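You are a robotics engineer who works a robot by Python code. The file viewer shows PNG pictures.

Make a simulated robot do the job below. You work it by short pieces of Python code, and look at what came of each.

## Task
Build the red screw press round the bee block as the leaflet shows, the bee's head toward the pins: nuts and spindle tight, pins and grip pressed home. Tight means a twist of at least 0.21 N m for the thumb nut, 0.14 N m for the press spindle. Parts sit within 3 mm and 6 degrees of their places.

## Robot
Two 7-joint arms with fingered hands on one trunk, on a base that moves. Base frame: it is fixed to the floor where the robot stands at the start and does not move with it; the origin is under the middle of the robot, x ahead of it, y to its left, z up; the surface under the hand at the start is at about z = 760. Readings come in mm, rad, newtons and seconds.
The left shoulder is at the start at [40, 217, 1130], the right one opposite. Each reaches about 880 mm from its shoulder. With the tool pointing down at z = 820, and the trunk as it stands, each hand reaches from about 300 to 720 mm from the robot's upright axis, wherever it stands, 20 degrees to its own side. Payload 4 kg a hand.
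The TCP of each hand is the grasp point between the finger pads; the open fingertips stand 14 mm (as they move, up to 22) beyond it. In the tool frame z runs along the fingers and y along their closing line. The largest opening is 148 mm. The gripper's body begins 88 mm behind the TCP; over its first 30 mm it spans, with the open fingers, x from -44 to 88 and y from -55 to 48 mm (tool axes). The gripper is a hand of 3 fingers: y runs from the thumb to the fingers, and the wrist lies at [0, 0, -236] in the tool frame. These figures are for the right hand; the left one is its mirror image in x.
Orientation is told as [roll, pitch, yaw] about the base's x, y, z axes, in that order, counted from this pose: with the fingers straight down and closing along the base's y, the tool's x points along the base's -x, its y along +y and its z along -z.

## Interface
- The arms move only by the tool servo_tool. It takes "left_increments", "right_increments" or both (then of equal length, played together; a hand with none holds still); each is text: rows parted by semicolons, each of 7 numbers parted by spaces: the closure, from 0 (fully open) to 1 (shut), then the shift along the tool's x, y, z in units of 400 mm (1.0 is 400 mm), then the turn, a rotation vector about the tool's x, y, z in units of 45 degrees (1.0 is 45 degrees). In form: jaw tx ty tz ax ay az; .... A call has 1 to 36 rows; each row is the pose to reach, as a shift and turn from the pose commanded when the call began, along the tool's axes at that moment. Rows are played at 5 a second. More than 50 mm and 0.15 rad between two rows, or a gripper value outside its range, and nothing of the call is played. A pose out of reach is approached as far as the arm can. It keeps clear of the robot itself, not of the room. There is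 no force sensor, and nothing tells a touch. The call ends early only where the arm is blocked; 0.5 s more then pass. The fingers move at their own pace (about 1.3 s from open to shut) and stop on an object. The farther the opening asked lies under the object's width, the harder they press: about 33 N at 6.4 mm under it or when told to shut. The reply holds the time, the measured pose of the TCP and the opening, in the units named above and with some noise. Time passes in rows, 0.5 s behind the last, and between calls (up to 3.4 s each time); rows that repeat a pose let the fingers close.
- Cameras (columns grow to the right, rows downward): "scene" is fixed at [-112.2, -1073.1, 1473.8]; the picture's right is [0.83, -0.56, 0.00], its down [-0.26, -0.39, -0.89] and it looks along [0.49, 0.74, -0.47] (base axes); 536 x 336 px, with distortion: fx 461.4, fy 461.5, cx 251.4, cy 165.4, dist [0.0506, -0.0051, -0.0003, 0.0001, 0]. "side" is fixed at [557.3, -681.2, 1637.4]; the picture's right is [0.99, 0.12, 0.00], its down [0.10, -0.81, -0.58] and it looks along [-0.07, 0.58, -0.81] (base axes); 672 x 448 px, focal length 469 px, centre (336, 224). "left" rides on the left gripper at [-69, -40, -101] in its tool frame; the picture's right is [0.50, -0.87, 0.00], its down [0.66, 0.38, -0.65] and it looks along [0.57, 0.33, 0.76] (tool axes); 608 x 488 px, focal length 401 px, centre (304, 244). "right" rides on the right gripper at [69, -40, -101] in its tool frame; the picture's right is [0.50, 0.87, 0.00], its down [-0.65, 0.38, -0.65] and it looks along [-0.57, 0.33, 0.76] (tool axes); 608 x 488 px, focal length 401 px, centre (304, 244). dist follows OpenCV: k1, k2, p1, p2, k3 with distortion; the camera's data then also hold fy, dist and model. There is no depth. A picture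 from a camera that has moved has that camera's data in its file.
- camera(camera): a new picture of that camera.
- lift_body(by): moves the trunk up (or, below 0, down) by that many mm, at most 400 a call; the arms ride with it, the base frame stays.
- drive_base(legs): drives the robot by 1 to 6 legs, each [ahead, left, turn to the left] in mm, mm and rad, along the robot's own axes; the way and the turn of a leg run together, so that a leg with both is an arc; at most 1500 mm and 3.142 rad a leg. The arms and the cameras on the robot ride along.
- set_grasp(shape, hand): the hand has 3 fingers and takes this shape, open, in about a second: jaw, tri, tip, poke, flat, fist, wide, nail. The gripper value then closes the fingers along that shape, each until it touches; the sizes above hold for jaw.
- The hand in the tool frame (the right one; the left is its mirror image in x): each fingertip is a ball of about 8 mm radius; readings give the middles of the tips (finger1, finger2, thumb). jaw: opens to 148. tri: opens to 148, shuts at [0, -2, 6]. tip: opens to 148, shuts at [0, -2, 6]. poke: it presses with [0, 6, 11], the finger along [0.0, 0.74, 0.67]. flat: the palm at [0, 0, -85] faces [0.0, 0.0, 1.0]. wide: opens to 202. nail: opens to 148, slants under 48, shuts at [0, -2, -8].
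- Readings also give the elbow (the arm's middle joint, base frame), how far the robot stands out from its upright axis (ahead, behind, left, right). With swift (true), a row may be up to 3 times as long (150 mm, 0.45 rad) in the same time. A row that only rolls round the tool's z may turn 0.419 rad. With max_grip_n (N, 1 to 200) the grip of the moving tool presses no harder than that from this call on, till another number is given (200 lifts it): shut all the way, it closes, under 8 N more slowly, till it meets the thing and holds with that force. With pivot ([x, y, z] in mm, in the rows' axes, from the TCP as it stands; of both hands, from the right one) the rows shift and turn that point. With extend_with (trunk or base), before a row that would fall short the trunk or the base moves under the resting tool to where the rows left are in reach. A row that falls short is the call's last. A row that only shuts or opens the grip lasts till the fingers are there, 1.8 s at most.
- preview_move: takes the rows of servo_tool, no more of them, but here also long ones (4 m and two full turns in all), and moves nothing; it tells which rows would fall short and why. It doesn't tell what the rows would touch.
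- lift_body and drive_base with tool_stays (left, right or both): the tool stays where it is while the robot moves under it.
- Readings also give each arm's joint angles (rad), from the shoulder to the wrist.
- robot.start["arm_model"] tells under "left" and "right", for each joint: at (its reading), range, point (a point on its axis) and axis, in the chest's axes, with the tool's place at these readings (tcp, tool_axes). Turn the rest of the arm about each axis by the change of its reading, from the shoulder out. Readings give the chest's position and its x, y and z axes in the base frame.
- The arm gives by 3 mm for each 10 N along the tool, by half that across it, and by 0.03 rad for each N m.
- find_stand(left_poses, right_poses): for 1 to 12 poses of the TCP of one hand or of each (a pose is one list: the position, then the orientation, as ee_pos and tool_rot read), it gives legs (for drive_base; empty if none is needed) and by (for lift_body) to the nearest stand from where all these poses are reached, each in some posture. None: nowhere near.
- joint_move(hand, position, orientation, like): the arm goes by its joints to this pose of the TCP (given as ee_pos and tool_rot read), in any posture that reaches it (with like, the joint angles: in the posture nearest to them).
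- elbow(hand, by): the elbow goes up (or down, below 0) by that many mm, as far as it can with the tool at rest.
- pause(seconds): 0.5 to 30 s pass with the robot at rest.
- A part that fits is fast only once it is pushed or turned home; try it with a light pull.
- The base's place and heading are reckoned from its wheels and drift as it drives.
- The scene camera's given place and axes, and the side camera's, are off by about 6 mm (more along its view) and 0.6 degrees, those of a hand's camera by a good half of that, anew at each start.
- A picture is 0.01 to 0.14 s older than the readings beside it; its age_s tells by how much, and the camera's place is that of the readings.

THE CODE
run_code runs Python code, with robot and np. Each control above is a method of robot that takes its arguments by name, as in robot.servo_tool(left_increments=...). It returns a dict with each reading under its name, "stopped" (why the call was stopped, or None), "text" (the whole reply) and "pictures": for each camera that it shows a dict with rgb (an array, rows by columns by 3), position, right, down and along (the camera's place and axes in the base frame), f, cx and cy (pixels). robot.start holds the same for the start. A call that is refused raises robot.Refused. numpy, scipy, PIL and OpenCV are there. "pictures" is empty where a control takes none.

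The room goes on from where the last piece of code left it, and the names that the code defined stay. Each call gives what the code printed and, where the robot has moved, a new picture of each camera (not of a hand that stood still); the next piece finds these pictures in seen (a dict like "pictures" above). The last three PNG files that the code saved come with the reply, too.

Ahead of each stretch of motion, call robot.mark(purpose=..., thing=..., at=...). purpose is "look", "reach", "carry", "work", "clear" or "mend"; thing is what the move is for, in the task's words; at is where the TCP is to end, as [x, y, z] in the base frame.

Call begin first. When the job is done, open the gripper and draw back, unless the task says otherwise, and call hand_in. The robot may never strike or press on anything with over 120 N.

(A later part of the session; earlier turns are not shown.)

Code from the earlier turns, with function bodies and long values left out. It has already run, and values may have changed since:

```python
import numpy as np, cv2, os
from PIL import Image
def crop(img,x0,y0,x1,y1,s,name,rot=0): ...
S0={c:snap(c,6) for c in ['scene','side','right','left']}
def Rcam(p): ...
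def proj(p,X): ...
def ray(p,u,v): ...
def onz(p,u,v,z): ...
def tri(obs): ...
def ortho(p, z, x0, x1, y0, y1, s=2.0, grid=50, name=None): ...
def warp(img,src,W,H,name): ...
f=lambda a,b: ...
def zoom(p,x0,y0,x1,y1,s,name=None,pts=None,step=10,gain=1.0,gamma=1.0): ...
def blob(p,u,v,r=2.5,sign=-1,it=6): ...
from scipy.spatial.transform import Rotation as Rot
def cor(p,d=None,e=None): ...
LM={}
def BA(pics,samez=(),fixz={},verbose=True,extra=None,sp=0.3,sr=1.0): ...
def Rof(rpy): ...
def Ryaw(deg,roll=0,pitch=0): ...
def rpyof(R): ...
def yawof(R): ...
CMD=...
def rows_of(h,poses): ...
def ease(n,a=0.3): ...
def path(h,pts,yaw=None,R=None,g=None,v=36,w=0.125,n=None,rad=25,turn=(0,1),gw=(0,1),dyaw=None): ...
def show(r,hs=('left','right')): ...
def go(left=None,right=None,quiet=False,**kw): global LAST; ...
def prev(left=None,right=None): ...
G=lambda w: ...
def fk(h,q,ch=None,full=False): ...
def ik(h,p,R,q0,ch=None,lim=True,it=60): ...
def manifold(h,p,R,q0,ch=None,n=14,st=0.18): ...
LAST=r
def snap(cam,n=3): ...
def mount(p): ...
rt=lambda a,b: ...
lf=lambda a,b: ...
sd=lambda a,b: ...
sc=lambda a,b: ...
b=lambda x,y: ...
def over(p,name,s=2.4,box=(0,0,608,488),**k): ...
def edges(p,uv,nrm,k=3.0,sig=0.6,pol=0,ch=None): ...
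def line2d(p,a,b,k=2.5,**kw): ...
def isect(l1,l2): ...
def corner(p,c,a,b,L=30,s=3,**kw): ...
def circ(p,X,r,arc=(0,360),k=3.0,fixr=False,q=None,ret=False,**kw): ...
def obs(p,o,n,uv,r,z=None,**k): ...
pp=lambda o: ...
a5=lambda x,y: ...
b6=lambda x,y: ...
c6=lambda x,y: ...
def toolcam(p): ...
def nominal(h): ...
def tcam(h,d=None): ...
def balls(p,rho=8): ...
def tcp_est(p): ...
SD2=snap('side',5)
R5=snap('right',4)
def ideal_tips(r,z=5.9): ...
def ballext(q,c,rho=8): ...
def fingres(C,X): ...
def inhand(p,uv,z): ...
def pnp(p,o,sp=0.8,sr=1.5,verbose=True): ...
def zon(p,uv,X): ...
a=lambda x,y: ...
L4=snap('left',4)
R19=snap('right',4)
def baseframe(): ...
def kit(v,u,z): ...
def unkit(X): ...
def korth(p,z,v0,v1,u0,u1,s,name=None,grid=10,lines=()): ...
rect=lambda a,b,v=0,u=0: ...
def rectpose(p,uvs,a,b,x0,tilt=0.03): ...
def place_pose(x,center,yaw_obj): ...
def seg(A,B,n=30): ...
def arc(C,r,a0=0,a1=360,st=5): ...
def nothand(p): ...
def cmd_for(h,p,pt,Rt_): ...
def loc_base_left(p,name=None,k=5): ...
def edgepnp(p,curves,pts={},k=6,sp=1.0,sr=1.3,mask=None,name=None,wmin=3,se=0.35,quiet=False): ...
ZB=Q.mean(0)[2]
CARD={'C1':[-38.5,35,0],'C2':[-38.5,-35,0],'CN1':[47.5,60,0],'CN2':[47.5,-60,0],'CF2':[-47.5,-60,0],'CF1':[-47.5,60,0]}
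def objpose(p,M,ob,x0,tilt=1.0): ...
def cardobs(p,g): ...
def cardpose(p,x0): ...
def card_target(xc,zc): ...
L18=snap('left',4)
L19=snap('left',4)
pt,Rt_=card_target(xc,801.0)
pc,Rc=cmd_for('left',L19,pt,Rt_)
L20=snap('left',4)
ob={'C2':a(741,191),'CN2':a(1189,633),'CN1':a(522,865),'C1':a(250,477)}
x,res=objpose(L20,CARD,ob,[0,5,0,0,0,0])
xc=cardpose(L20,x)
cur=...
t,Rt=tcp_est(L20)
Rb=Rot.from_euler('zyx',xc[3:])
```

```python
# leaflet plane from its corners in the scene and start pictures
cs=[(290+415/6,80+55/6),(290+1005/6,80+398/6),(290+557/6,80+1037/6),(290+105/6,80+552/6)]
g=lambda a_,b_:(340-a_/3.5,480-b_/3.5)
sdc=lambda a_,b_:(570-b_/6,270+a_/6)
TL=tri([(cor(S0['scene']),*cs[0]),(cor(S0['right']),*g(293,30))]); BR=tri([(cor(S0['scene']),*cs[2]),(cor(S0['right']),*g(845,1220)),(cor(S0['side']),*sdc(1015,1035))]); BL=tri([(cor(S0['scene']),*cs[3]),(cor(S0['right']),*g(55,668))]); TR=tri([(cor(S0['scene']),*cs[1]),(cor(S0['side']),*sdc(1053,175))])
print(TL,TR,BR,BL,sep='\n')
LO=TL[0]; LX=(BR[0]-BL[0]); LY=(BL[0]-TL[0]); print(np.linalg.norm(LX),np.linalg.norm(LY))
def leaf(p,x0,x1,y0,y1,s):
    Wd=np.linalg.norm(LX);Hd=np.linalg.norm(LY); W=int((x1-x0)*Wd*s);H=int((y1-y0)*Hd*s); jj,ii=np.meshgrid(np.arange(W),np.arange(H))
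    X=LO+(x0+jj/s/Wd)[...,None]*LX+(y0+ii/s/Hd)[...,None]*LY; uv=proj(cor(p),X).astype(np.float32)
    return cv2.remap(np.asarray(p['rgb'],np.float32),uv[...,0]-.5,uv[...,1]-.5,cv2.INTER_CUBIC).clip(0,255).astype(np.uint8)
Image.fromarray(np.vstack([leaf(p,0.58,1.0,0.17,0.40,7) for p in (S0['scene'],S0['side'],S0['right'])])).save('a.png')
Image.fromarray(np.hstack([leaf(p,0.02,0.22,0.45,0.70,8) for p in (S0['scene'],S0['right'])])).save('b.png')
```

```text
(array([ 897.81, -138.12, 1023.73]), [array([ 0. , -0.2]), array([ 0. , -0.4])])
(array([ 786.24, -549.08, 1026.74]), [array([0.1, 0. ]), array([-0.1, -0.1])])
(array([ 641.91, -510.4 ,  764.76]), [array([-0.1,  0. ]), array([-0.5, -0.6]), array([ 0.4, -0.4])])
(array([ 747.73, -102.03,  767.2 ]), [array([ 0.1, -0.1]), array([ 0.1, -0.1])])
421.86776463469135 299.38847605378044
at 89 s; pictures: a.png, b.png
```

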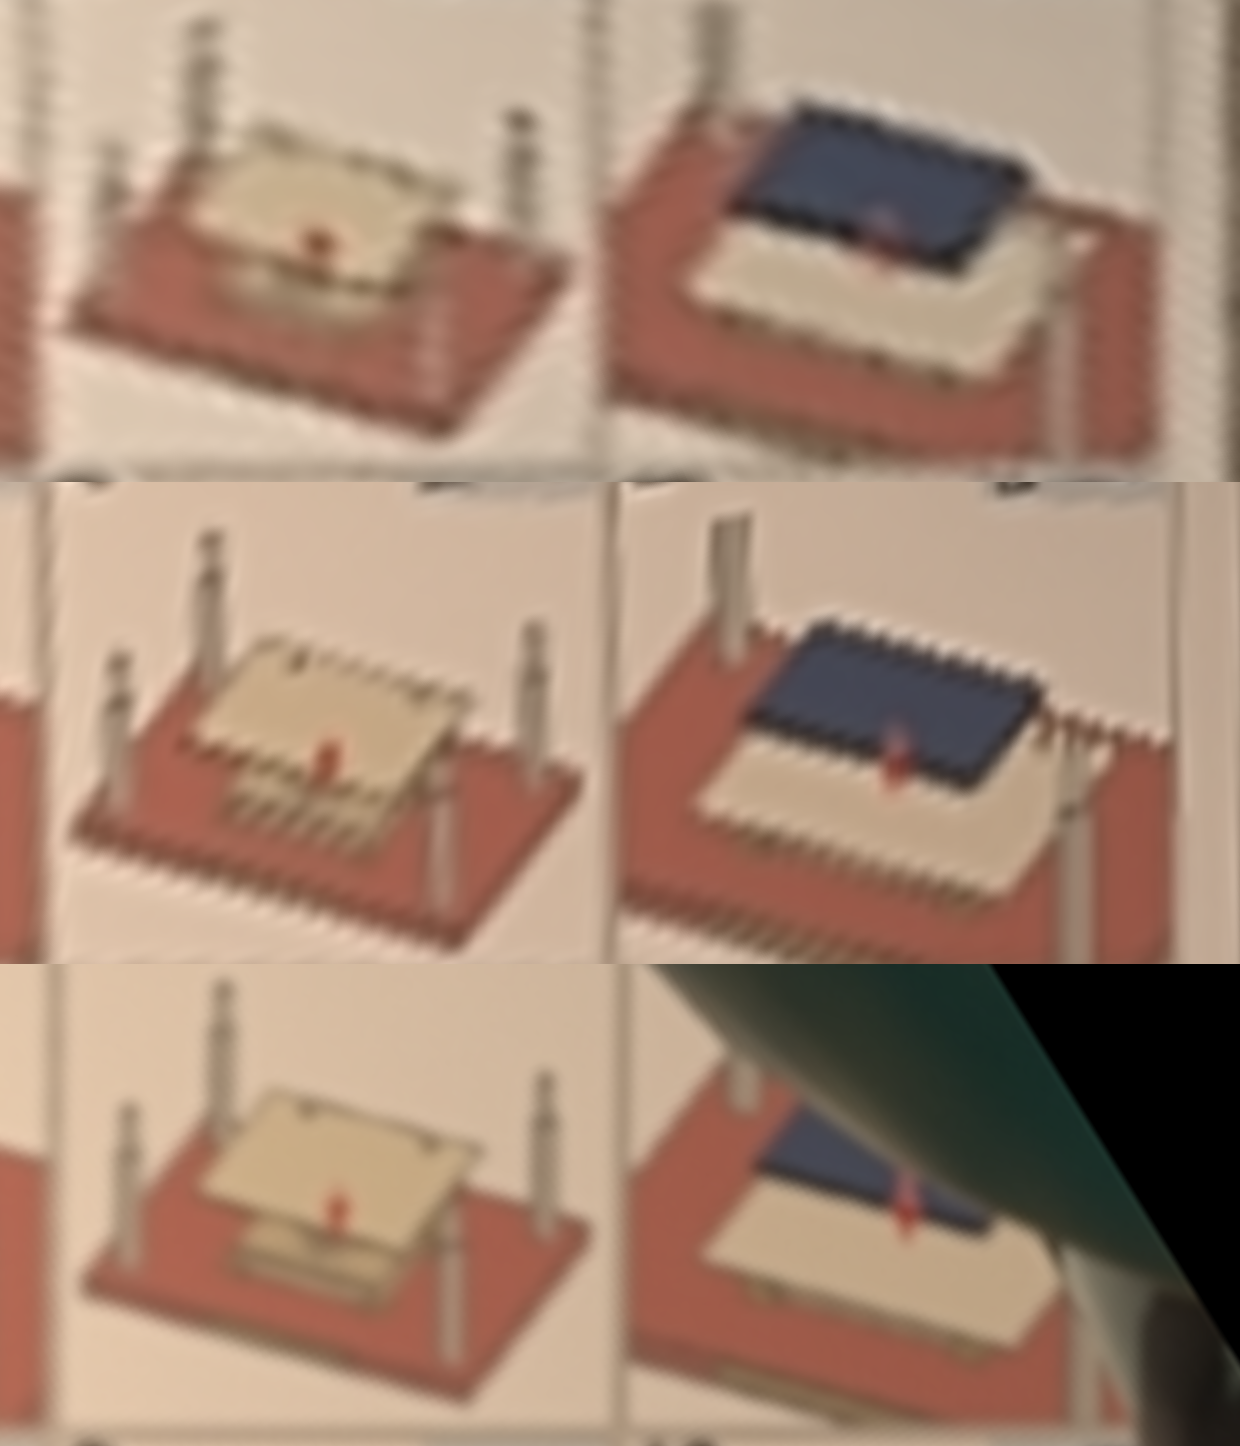

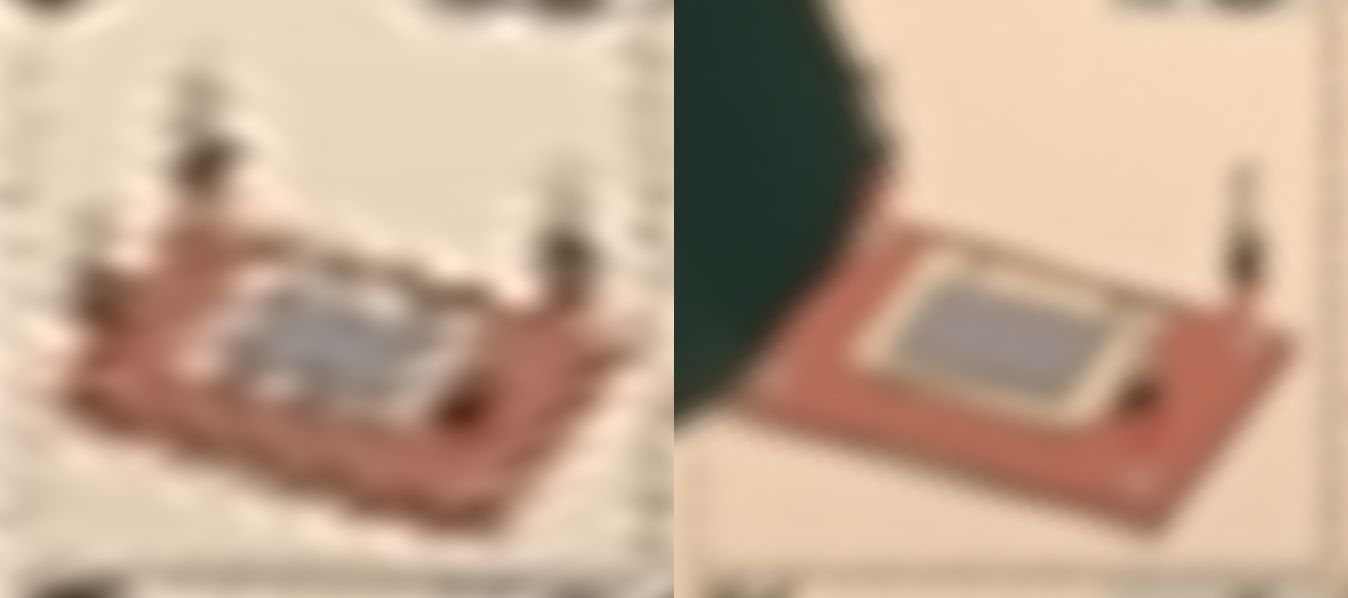

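```python
ZT=LM['B_NL'][2]; ZF=LM['F1'][2]; print(ZT,ZF)
fa=[(L4,a(950,1000)),(L4,a(1109,1020)),(L4,a(1044,1080)),(L4,a(857,1055))]
print([onz(cor(p),*u,ZF) for p,u in fa])
print(onz(cor(R5),155,115,ZF),onz(cor(R5),29,192,ZF),onz(cor(R19),292,11,ZF))
im=ortho(cor(SD2),ZF,380,540,-330,-170,6,grid=20,name='a.png')
for psi in (314,):
    pr=path('right',[[446,-258,880],[444,-256,782]],dyaw=psi-240,turn=(0,0.6),w=0.14); prev(right=pr)
    pr2=pr+[(np.array([444,-256,925]),Ryaw(314),0.5),(np.array([410,-63,925]),Ryaw(256),0.5),(np.array([410,-63,815]),Ryaw(256),0.5)]; prev(right=pr2)
for q in manifold('right',np.array([444,-256,782.]),Ryaw(240),LAST['right_joint angles'],st=0.25,n=8): print(q,'elbow',fk('right',q,full=True)[2][3])
```

```text
767.9471998508313 773.8834073857963
[array([ 457.56, -210.02,  773.88]), array([ 506.34, -257.76,  773.88]), array([ 464.74, -300.87,  773.88]), array([ 404.2 , -236.86,  773.88])]
[ 401.85 -239.62  773.88] [ 443.05 -198.75  773.88] [ 464.2  -298.35  773.88]
right hand would fall short: row 11, 12, 13, 14, 15, 16 (row 11: joint 3, 7 at its end (1 is at the shoulder); short by 9.0 mm and 0.105 rad; another posture of the arm reaches the last pose; with extend_with the robot looks for a place from which the rows are in reach)
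right fingertips at the last pose, as now bent (base frame): [[433.0, -210.0, 776.0], [490.0, -269.0, 776.0], [410.0, -289.0, 776.0]]
right hand would fall short: row 11, 12, 13, 14, 15, 16, 21, 22, 23 (row 11: joint 3, 7 at its end (1 is at the shoulder); short by 9.0 mm and 0.105 rad; the last pose is in reach with the trunk moved by -300.0 mm; with extend_with the robot looks for a place from which the rows are in reach)
right fingertips at the last pose, as now bent (base frame): [[443.0, -29.0, 809.0], [423.0, -109.0, 809.0], [363.0, -51.0, 809.0]]
[ 2.1   0.22 -3.06  1.94 -0.95  0.28 -1.97] elbow [ 364.62 -294.22 1282.89]
[ 2.09  0.27 -3.    1.94 -1.13  0.34 -1.84] elbow [ 361.9  -311.26 1279.03]
[ 2.08  0.34 -2.93  1.94 -1.31  0.44 -1.75] elbow [ 357.79 -333.55 1271.95]
[ 2.06  0.43 -2.84  1.94 -1.47  0.56 -1.7 ] elbow [ 351.98 -360.01 1260.2 ]
[ 2.02  0.52 -2.72  1.94 -1.6   0.7  -1.69] elbow [ 344.76 -387.21 1243.62]
[ 1.96  0.61 -2.6   1.94 -1.72  0.85 -1.71] elbow [ 336.73 -412.05 1223.23]
[ 1.89  0.68 -2.46  1.94 -1.82  0.99 -1.75] elbow [ 328.41 -433.09 1200.4 ]
[ 1.81  0.75 -2.32  1.94 -1.92  1.13 -1.79] elbow [ 320.14 -449.91 1176.31]
[ 1.72  0.8  -2.17  1.94 -2.01  1.27 -1.84] elbow [ 312.18 -462.69 1151.85]
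[ 1.62  0.84 -2.02  1.94 -2.09  1.39 -1.9 ] elbow [ 304.6  -471.84 1127.6 ]
[ 1.51  0.87 -1.86  1.94 -2.18  1.51 -1.96] elbow [ 297.48 -477.83 1103.84]
[ 1.4   0.89 -1.7   1.94 -2.26  1.63 -2.02] elbow [ 290.77 -481.08 1080.61]
[ 1.28  0.89 -1.55  1.94 -2.35  1.75 -2.09] elbow [ 284.44 -481.87 1057.88]
[ 1.18  0.88 -1.4   1.94 -2.44  1.86 -2.17] elbow [ 278.45 -480.42 1035.61]
[ 1.07  0.87 -1.25  1.94 -2.54  1.98 -2.25] elbow [ 272.82 -476.84 1013.87]
[ 0.98  0.84 -1.11  1.94 -2.65  2.1  -2.35] elbow [ 267.57 -471.27  992.85]
[ 0.9   0.81 -0.99  1.94 -2.76  2.22 -2.45] elbow [ 262.8  -463.95  972.91]
at 89 s; pictures: scene, side, a.png
```

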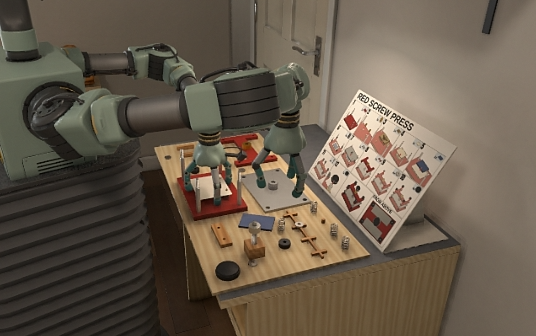

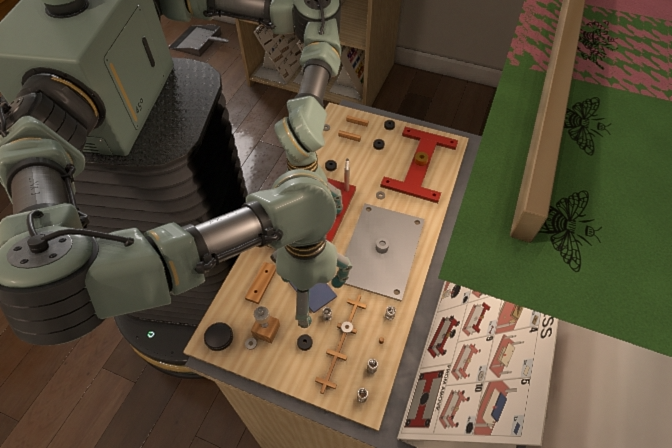

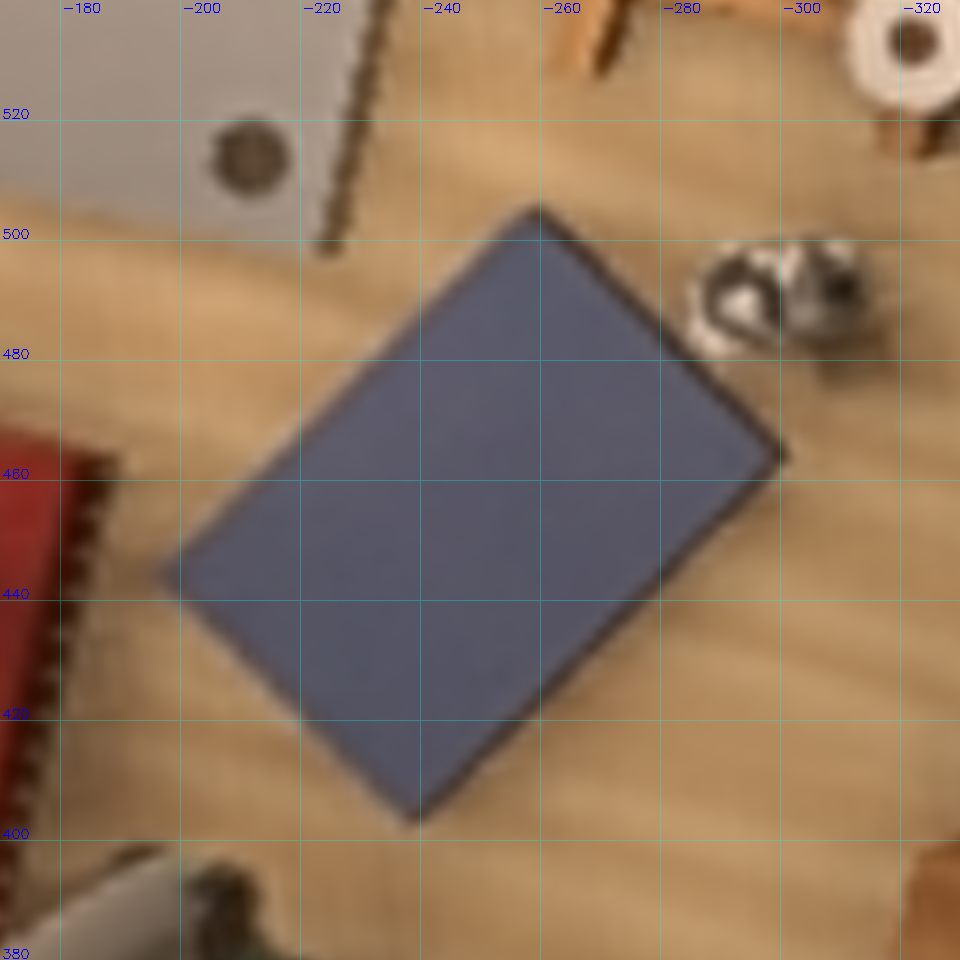

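```python
ps={c:snap(c,3) for c in ['side','scene','left','right']}
zoom(ps['side'],150,60,560,380,3,'a.png',step=20)
zoom(ps['left'],0,0,608,488,2,'b.png',step=20)
zoom(ps['right'],0,0,608,488,2,'c.png',step=20)
print(LM)
```

```text
{'B_FL': array([788.75, 238.56, 767.91]), 'B_FR': array([ 608.72, -500.89,  767.91]), 'B_NL': array([410.75, 330.07, 767.95]), 'B_NR': array([ 229.2 , -408.69,  767.93]), 'C1': array([529.65, 254.24, 783.65]), 'C2': array([512.99, 186.21, 783.67]), 'CF2': array([516.1 , 159.67, 783.65]), 'CN1': array([451.63, 298.86, 783.68]), 'CN2': array([423.76, 182.31, 783.56]), 'F1': array([ 411.24, -209.77,  773.88]), 'F2': array([ 470.11, -273.39,  773.81]), 'F3': array([ 427.33, -313.47,  773.89]), 'F4': array([ 367.73, -250.13,  773.84]), 'N1': array([ 457.27, -363.22,  780.75]), 'N2': array([447.57,  92.01, 780.77]), 'N3': array([559.5 , 178.79, 780.76]), 'N4': array([582.86, 253.93, 780.76]), 'PA': array([551.13, -32.54, 776.74]), 'PB': array([663.1 , -55.1 , 776.78]), 'PC': array([ 626.16, -235.16,  776.78]), 'PD': array([ 514.34, -212.67,  776.82]), 'S1': array([ 533.68, -324.49,  780.31]), 'S2': array([ 354.01, -377.04,  772.36]), 'S3': array([575.57,  16.23, 772.37]), 'S4': array([416.33, 226.79, 772.38]), 'W1': array([462.96, -38.21, 784.21]), 'W2': array([ 446.2 , -106.4 ,  784.17]), 'YA': array([633.38, 231.09, 780.79]), 'YB': array([743.97, 203.98, 780.79]), 'YC': array([699.9 ,  25.25, 780.79]), 'YD': array([589.17,  52.67, 780.78]), 'YN': array([666.96, 128.72, 795.93]), 'K1': array([481.39,  56.77, 783.02]), 'K4': array([482.19, 114.18, 782.9 ]), 'P1': array([ 352.69, -222.35,  798.27]), 'P2': array([ 341.02, -271.2 ,  798.22]), 'RF1': array([516.5 ,  25.39, 784.11]), 'RF2': array([ 464.  , -187.5 ,  784.02]), 'RN1': array([370.67,  60.7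 , 784.02]), 'RN2': array([ 318.71, -151.42,  784.1 ]), 'TFL': array([494.68,  11.84, 886.9 ]), 'TFR': array([ 451.04, -166.25,  886.88]), 'TNL': array([383.93,  39.53, 886.9 ]), 'TNR': array([ 340.26, -139.16,  886.9 ]), 'Q1': array([ 352.79, -221.94,  791.25]), 'Q2': array([ 341.03, -271.42,  791.23]), 'K2': array([563.94,  56.92, 782.97]), 'K3': array([564.3 , 113.71, 782.96]), 'PT2': array([ 446.2 , -106.4 ,  805.06]), 'PT1': array([462.96, -38.21, 805.06])}
at 89 s; pictures: a.png, b.png, c.png
```

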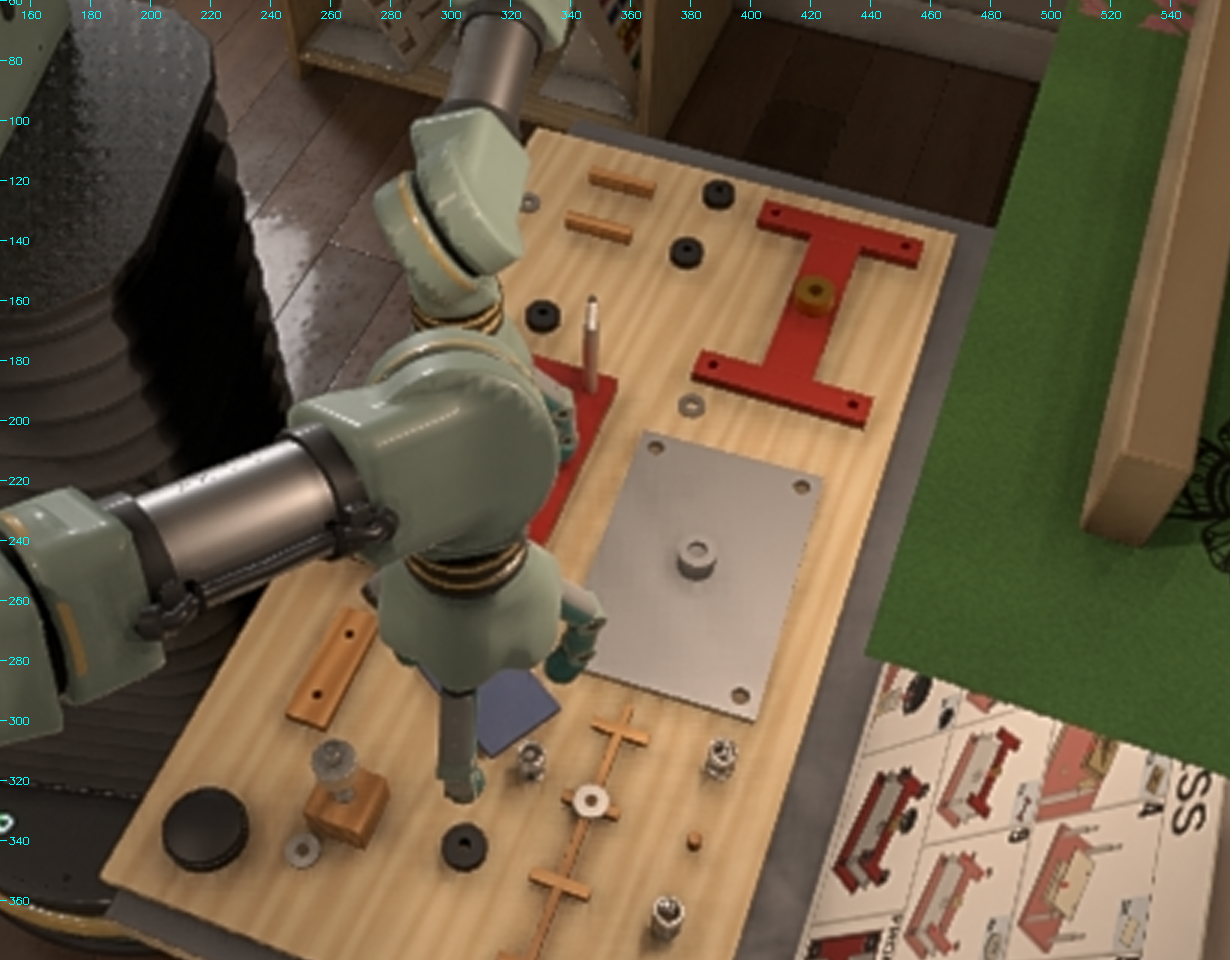

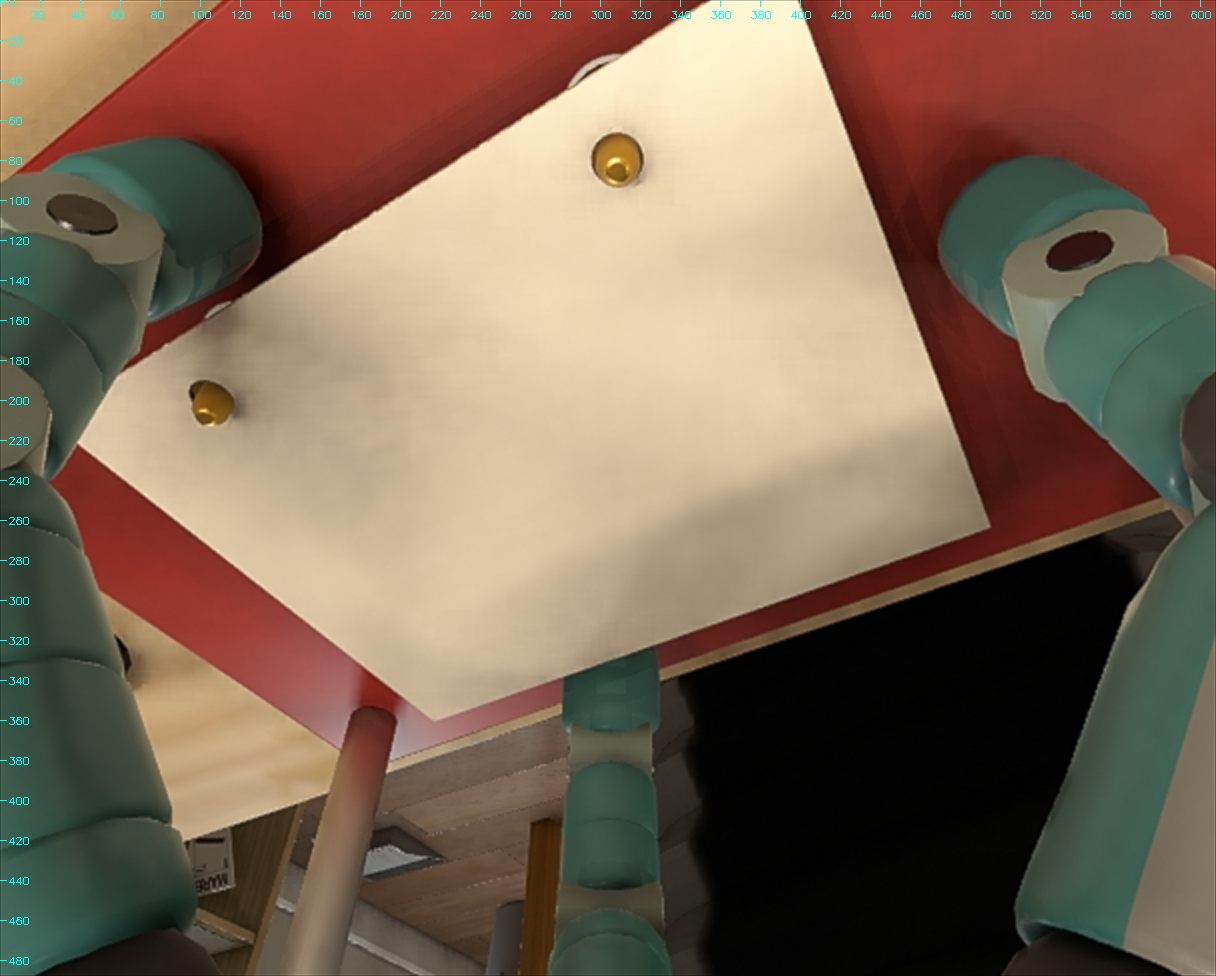

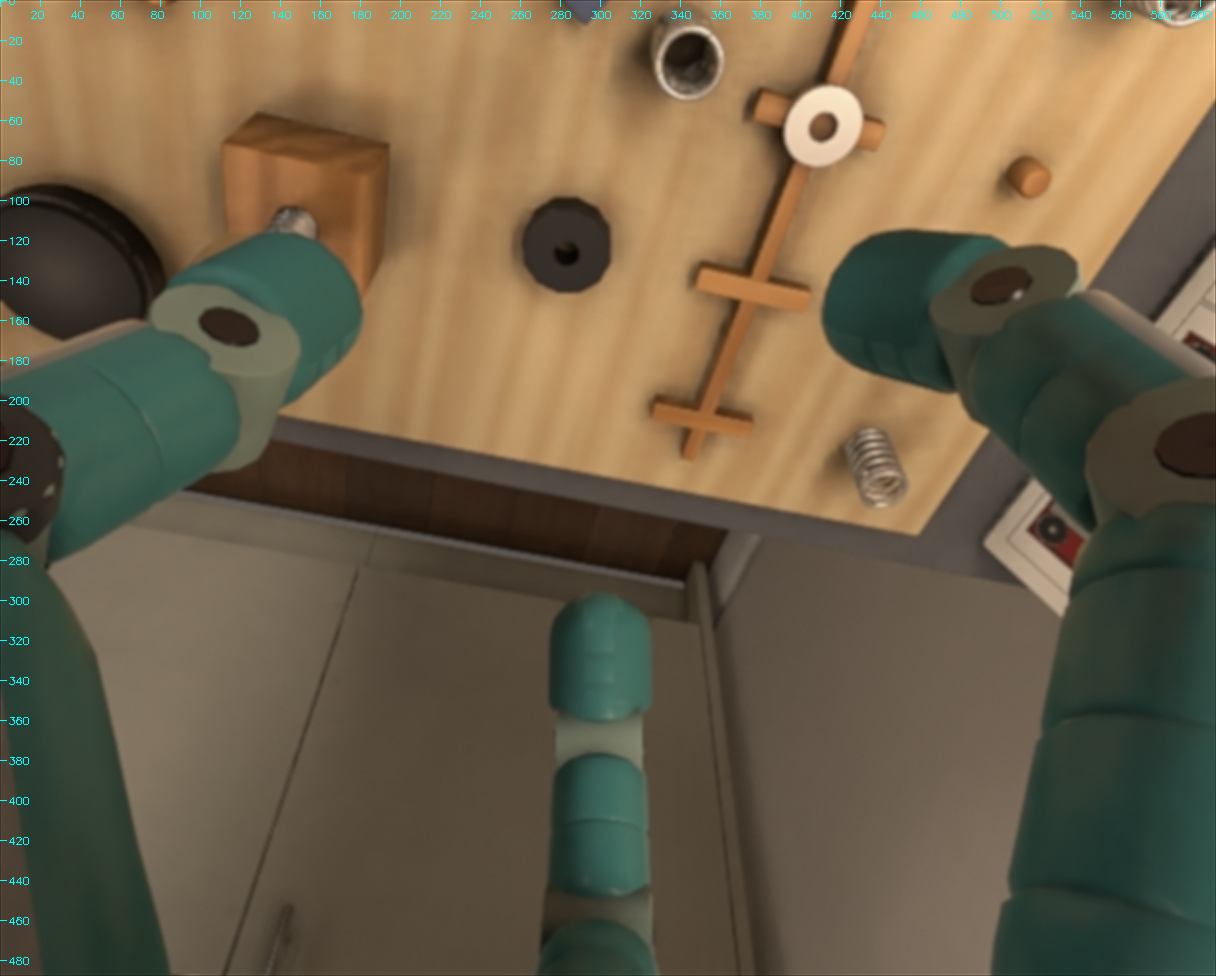

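```python
for n in ['R1','R2','R3','R4','R5','R6','R7','L1','L2','L3','L4']:
    p=globals()[n]; q=cor(p); C=LO+0.5*LX+0.5*LY
    print(n,p['cam'],proj(q,C), (C-q['position'])@q['along'], np.linalg.norm(C-q['position']))
im=leaf(ps['side'],0,1,0,1,3); Image.fromarray(im).save('a.png')
```

```text
R1 right [-6004.12 -2946.07] 23.673148298327792 417.56874543266537
R2 right [2556.34  929.97] -66.86226878003892 397.8511194784124
R3 right [2103.26  727.62] -84.10450809067729 399.33376149842275
R4 right [2057.02  719.11] -85.98170914312975 398.43978014771346
R5 right [2007.96  694.07] -88.48247792155537 398.4435252388471
R6 right [1994.37  696.64] -88.85393339041687 397.4242490360546
R7 right [833.27 800.79] -164.56437148376418 355.3481717260647
L1 left [829.34 465.01] 352.5858977349828 612.3263076498832
L2 left [829.18 463.8 ] 353.4018506972433 613.2999129604221
L3 left [826.84 462.84] 354.74376461009706 613.8064962186278
L4 left [980.75 566.98] 244.48324250535867 518.0455502847844
at 89 s; pictures: a.png
```

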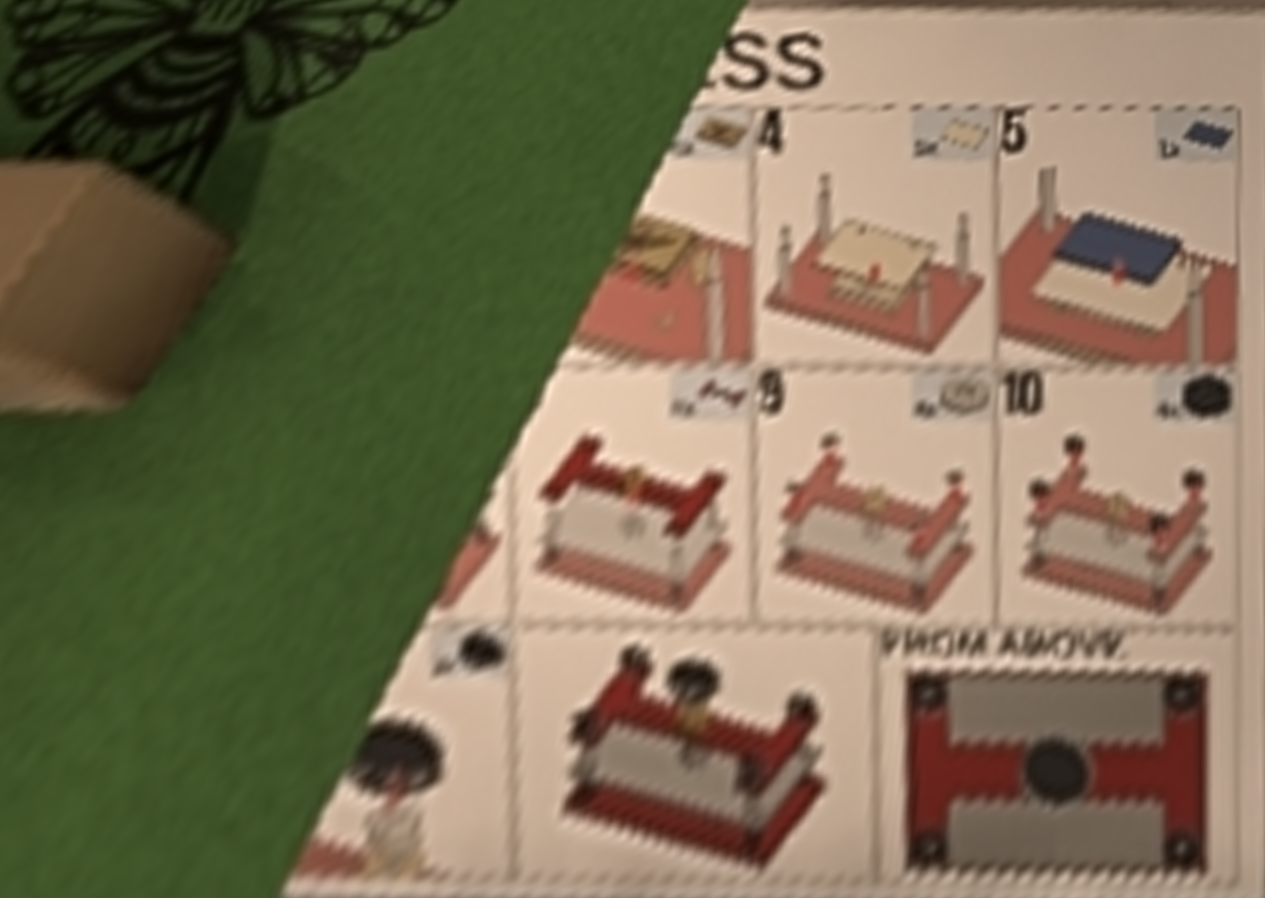

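```python
names=[k for k,v in globals().items() if isinstance(v,dict) and 'rgb' in v and 'cam' in v]
C=LO+0.86*LX+0.27*LY
for n in names:
    p=globals()[n]; q=cor(p); uv=proj(q,C); d=(C-q['position'])@q['along']; H,W=p['rgb'].shape[:2]
    if d>0 and 0<uv[0]<W and 0<uv[1]<H:
        J=np.c_[proj(q,C+LX/np.linalg.norm(LX))-uv,proj(q,C+LY/np.linalg.norm(LY))-uv]
        print(n,p['cam'],uv,d,np.linalg.svd(J)[1])
print(LO,LX,LY)
for c,p in robot.start['pictures'].items():
    p=dict(p); p['cam']=c
    q=cor(p); uv=proj(q,C); d=(C-q['position'])@q['along']; print(c,uv,d)
```

```text
SD1 side [501.32 400.28] 662.1652376111113 [0.72 0.51]
SD2 side [501.32 400.28] 662.1652376111113 [0.72 0.51]
SC2 scene [419.76 165.84] 1113.8551033474262 [0.43 0.33]
SD3 side [501.32 400.28] 662.1652376111113 [0.72 0.51]
SD4 side [501.32 400.28] 662.1652376111113 [0.72 0.51]
SC4 scene [419.76 165.84] 1113.8551033474262 [0.43 0.33]
SC5 scene [419.76 165.84] 1113.8551033474262 [0.43 0.33]
SD5 side [501.32 400.28] 662.1652376111113 [0.72 0.51]
[ 897.81 -138.12 1023.73] [-105.82 -408.37   -2.44] [-150.07   36.1  -256.53]
scene [419.76 165.84] 1113.8551033474262
right [ 39.64 305.85] 455.4135723394514
left [-672.33 1930.49] -116.83952612014248
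side [501.32 400.28] 662.1652376111113
at 89 s; pictures: none, as the robot has not moved
```

```python
sd=snap('side',12)
im=leaf(sd,0.58,1.0,0.10,0.43,8); Image.fromarray(im).save('a.png')
p=dict(robot.start['pictures']['right']); p['cam']='right'; 
im=leaf(p,0.0,1.0,0.0,1.0,3.2); Image.fromarray(im).save('b.png')
im=leaf(p,0.58,1.0,0.10,0.43,8); Image.fromarray(im).save('c.png')
```

```text
at 89 s; pictures: a.png, b.png, c.png
```

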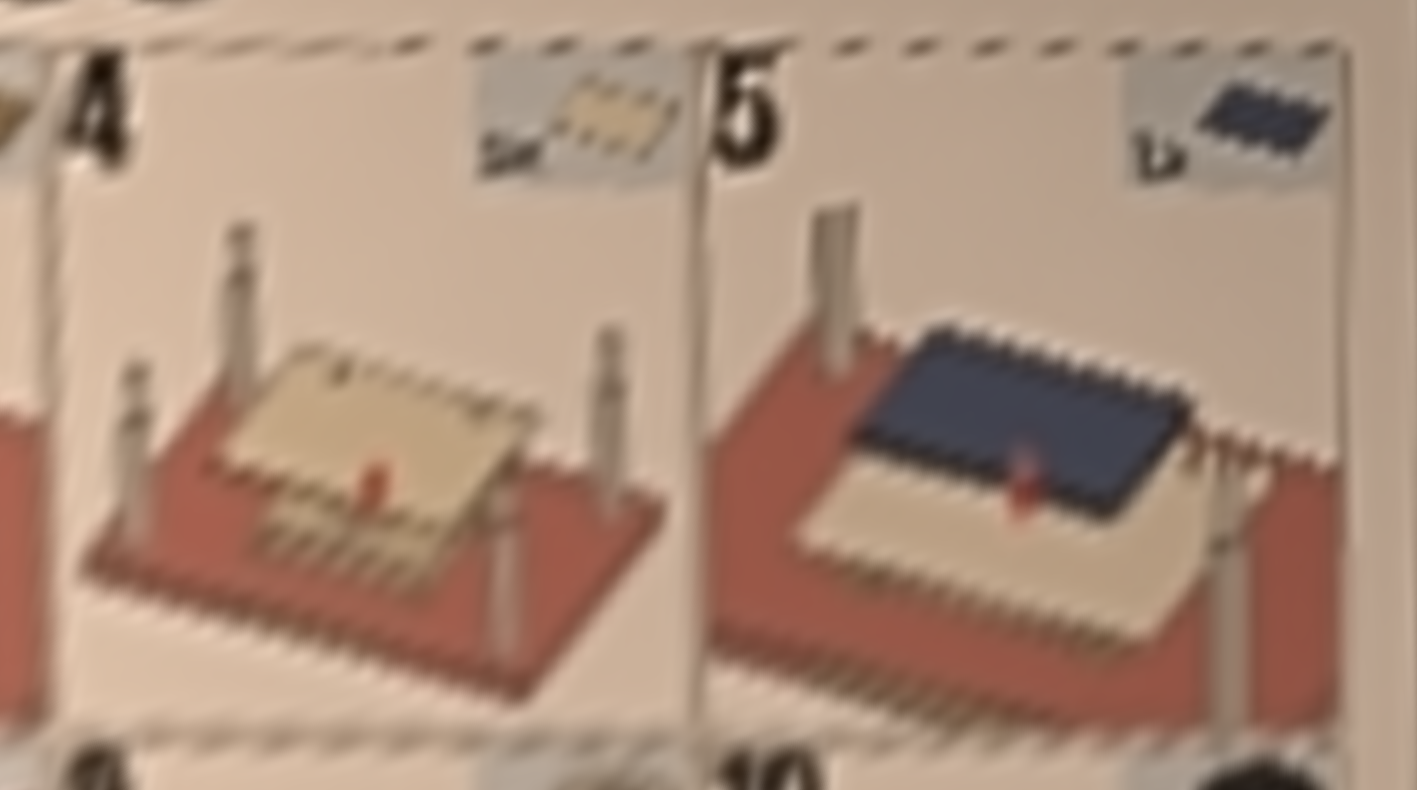

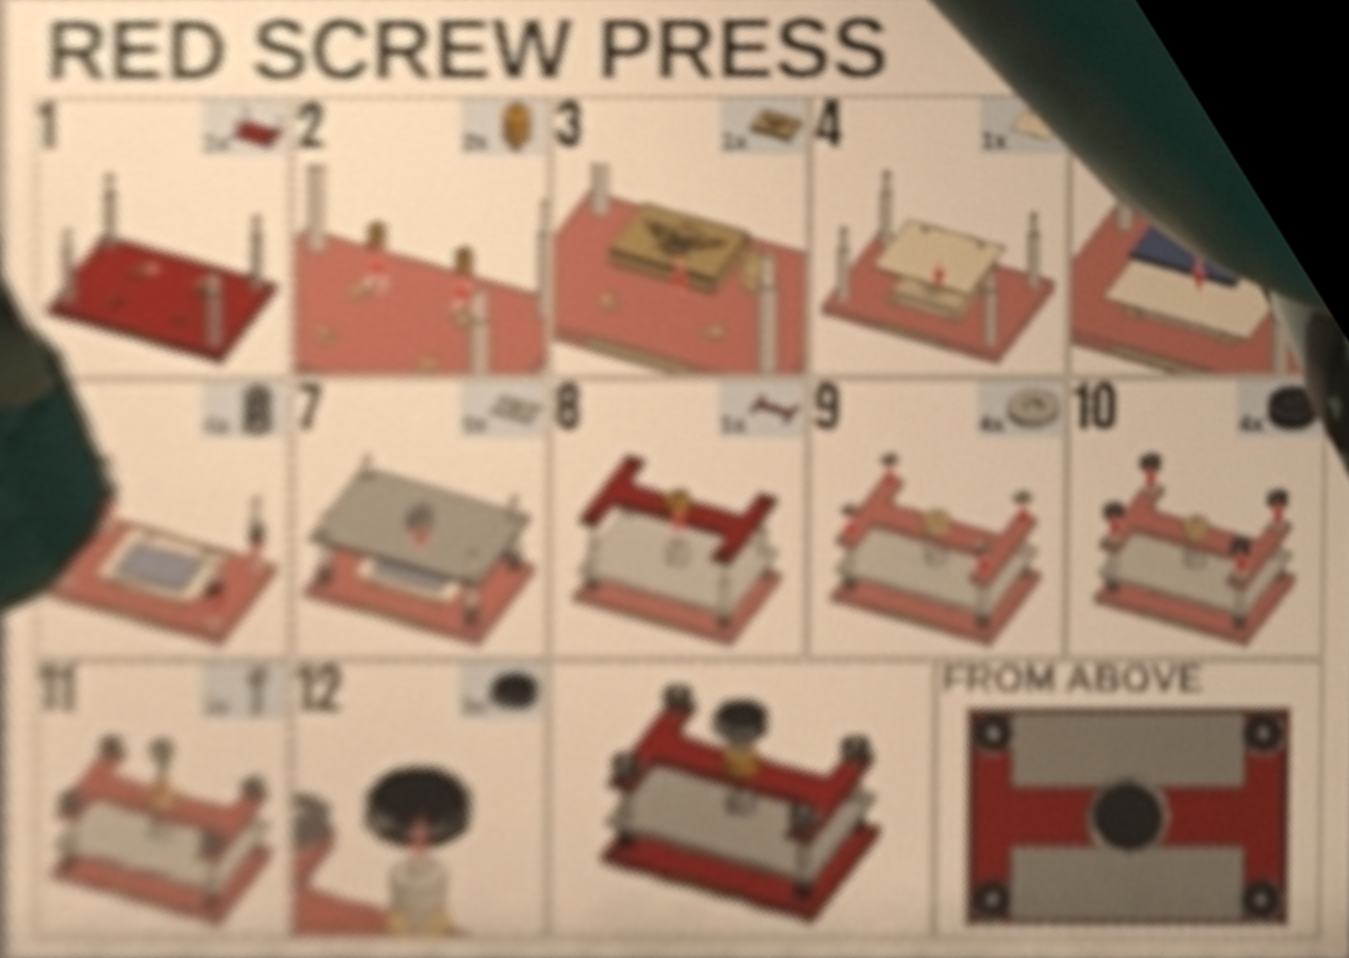

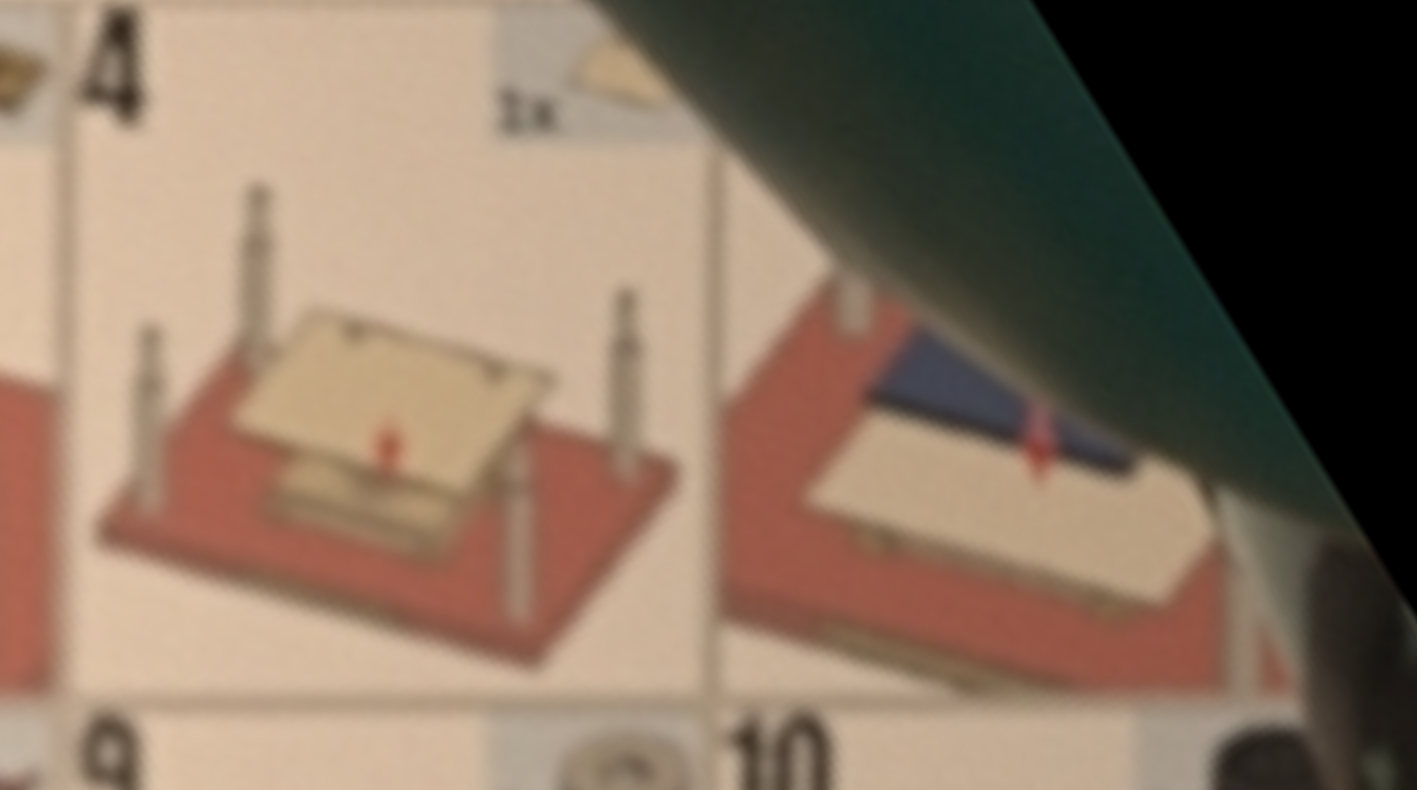

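```python
im=leaf(p,0.03,0.23,0.48,0.68,16).astype(np.float32)
im=np.clip((im-60)*1.6,0,255).astype(np.uint8); im=np.ascontiguousarray(im)
Image.fromarray(im).save('a.png'); print(im.shape)
sc=snap('scene',12)
im=leaf(sc,0.0,1.0,0.0,1.0,3.2); Image.fromarray(im).save('b.png')
```

```text
(958, 1349, 3)
at 89 s; pictures: a.png, b.png
```

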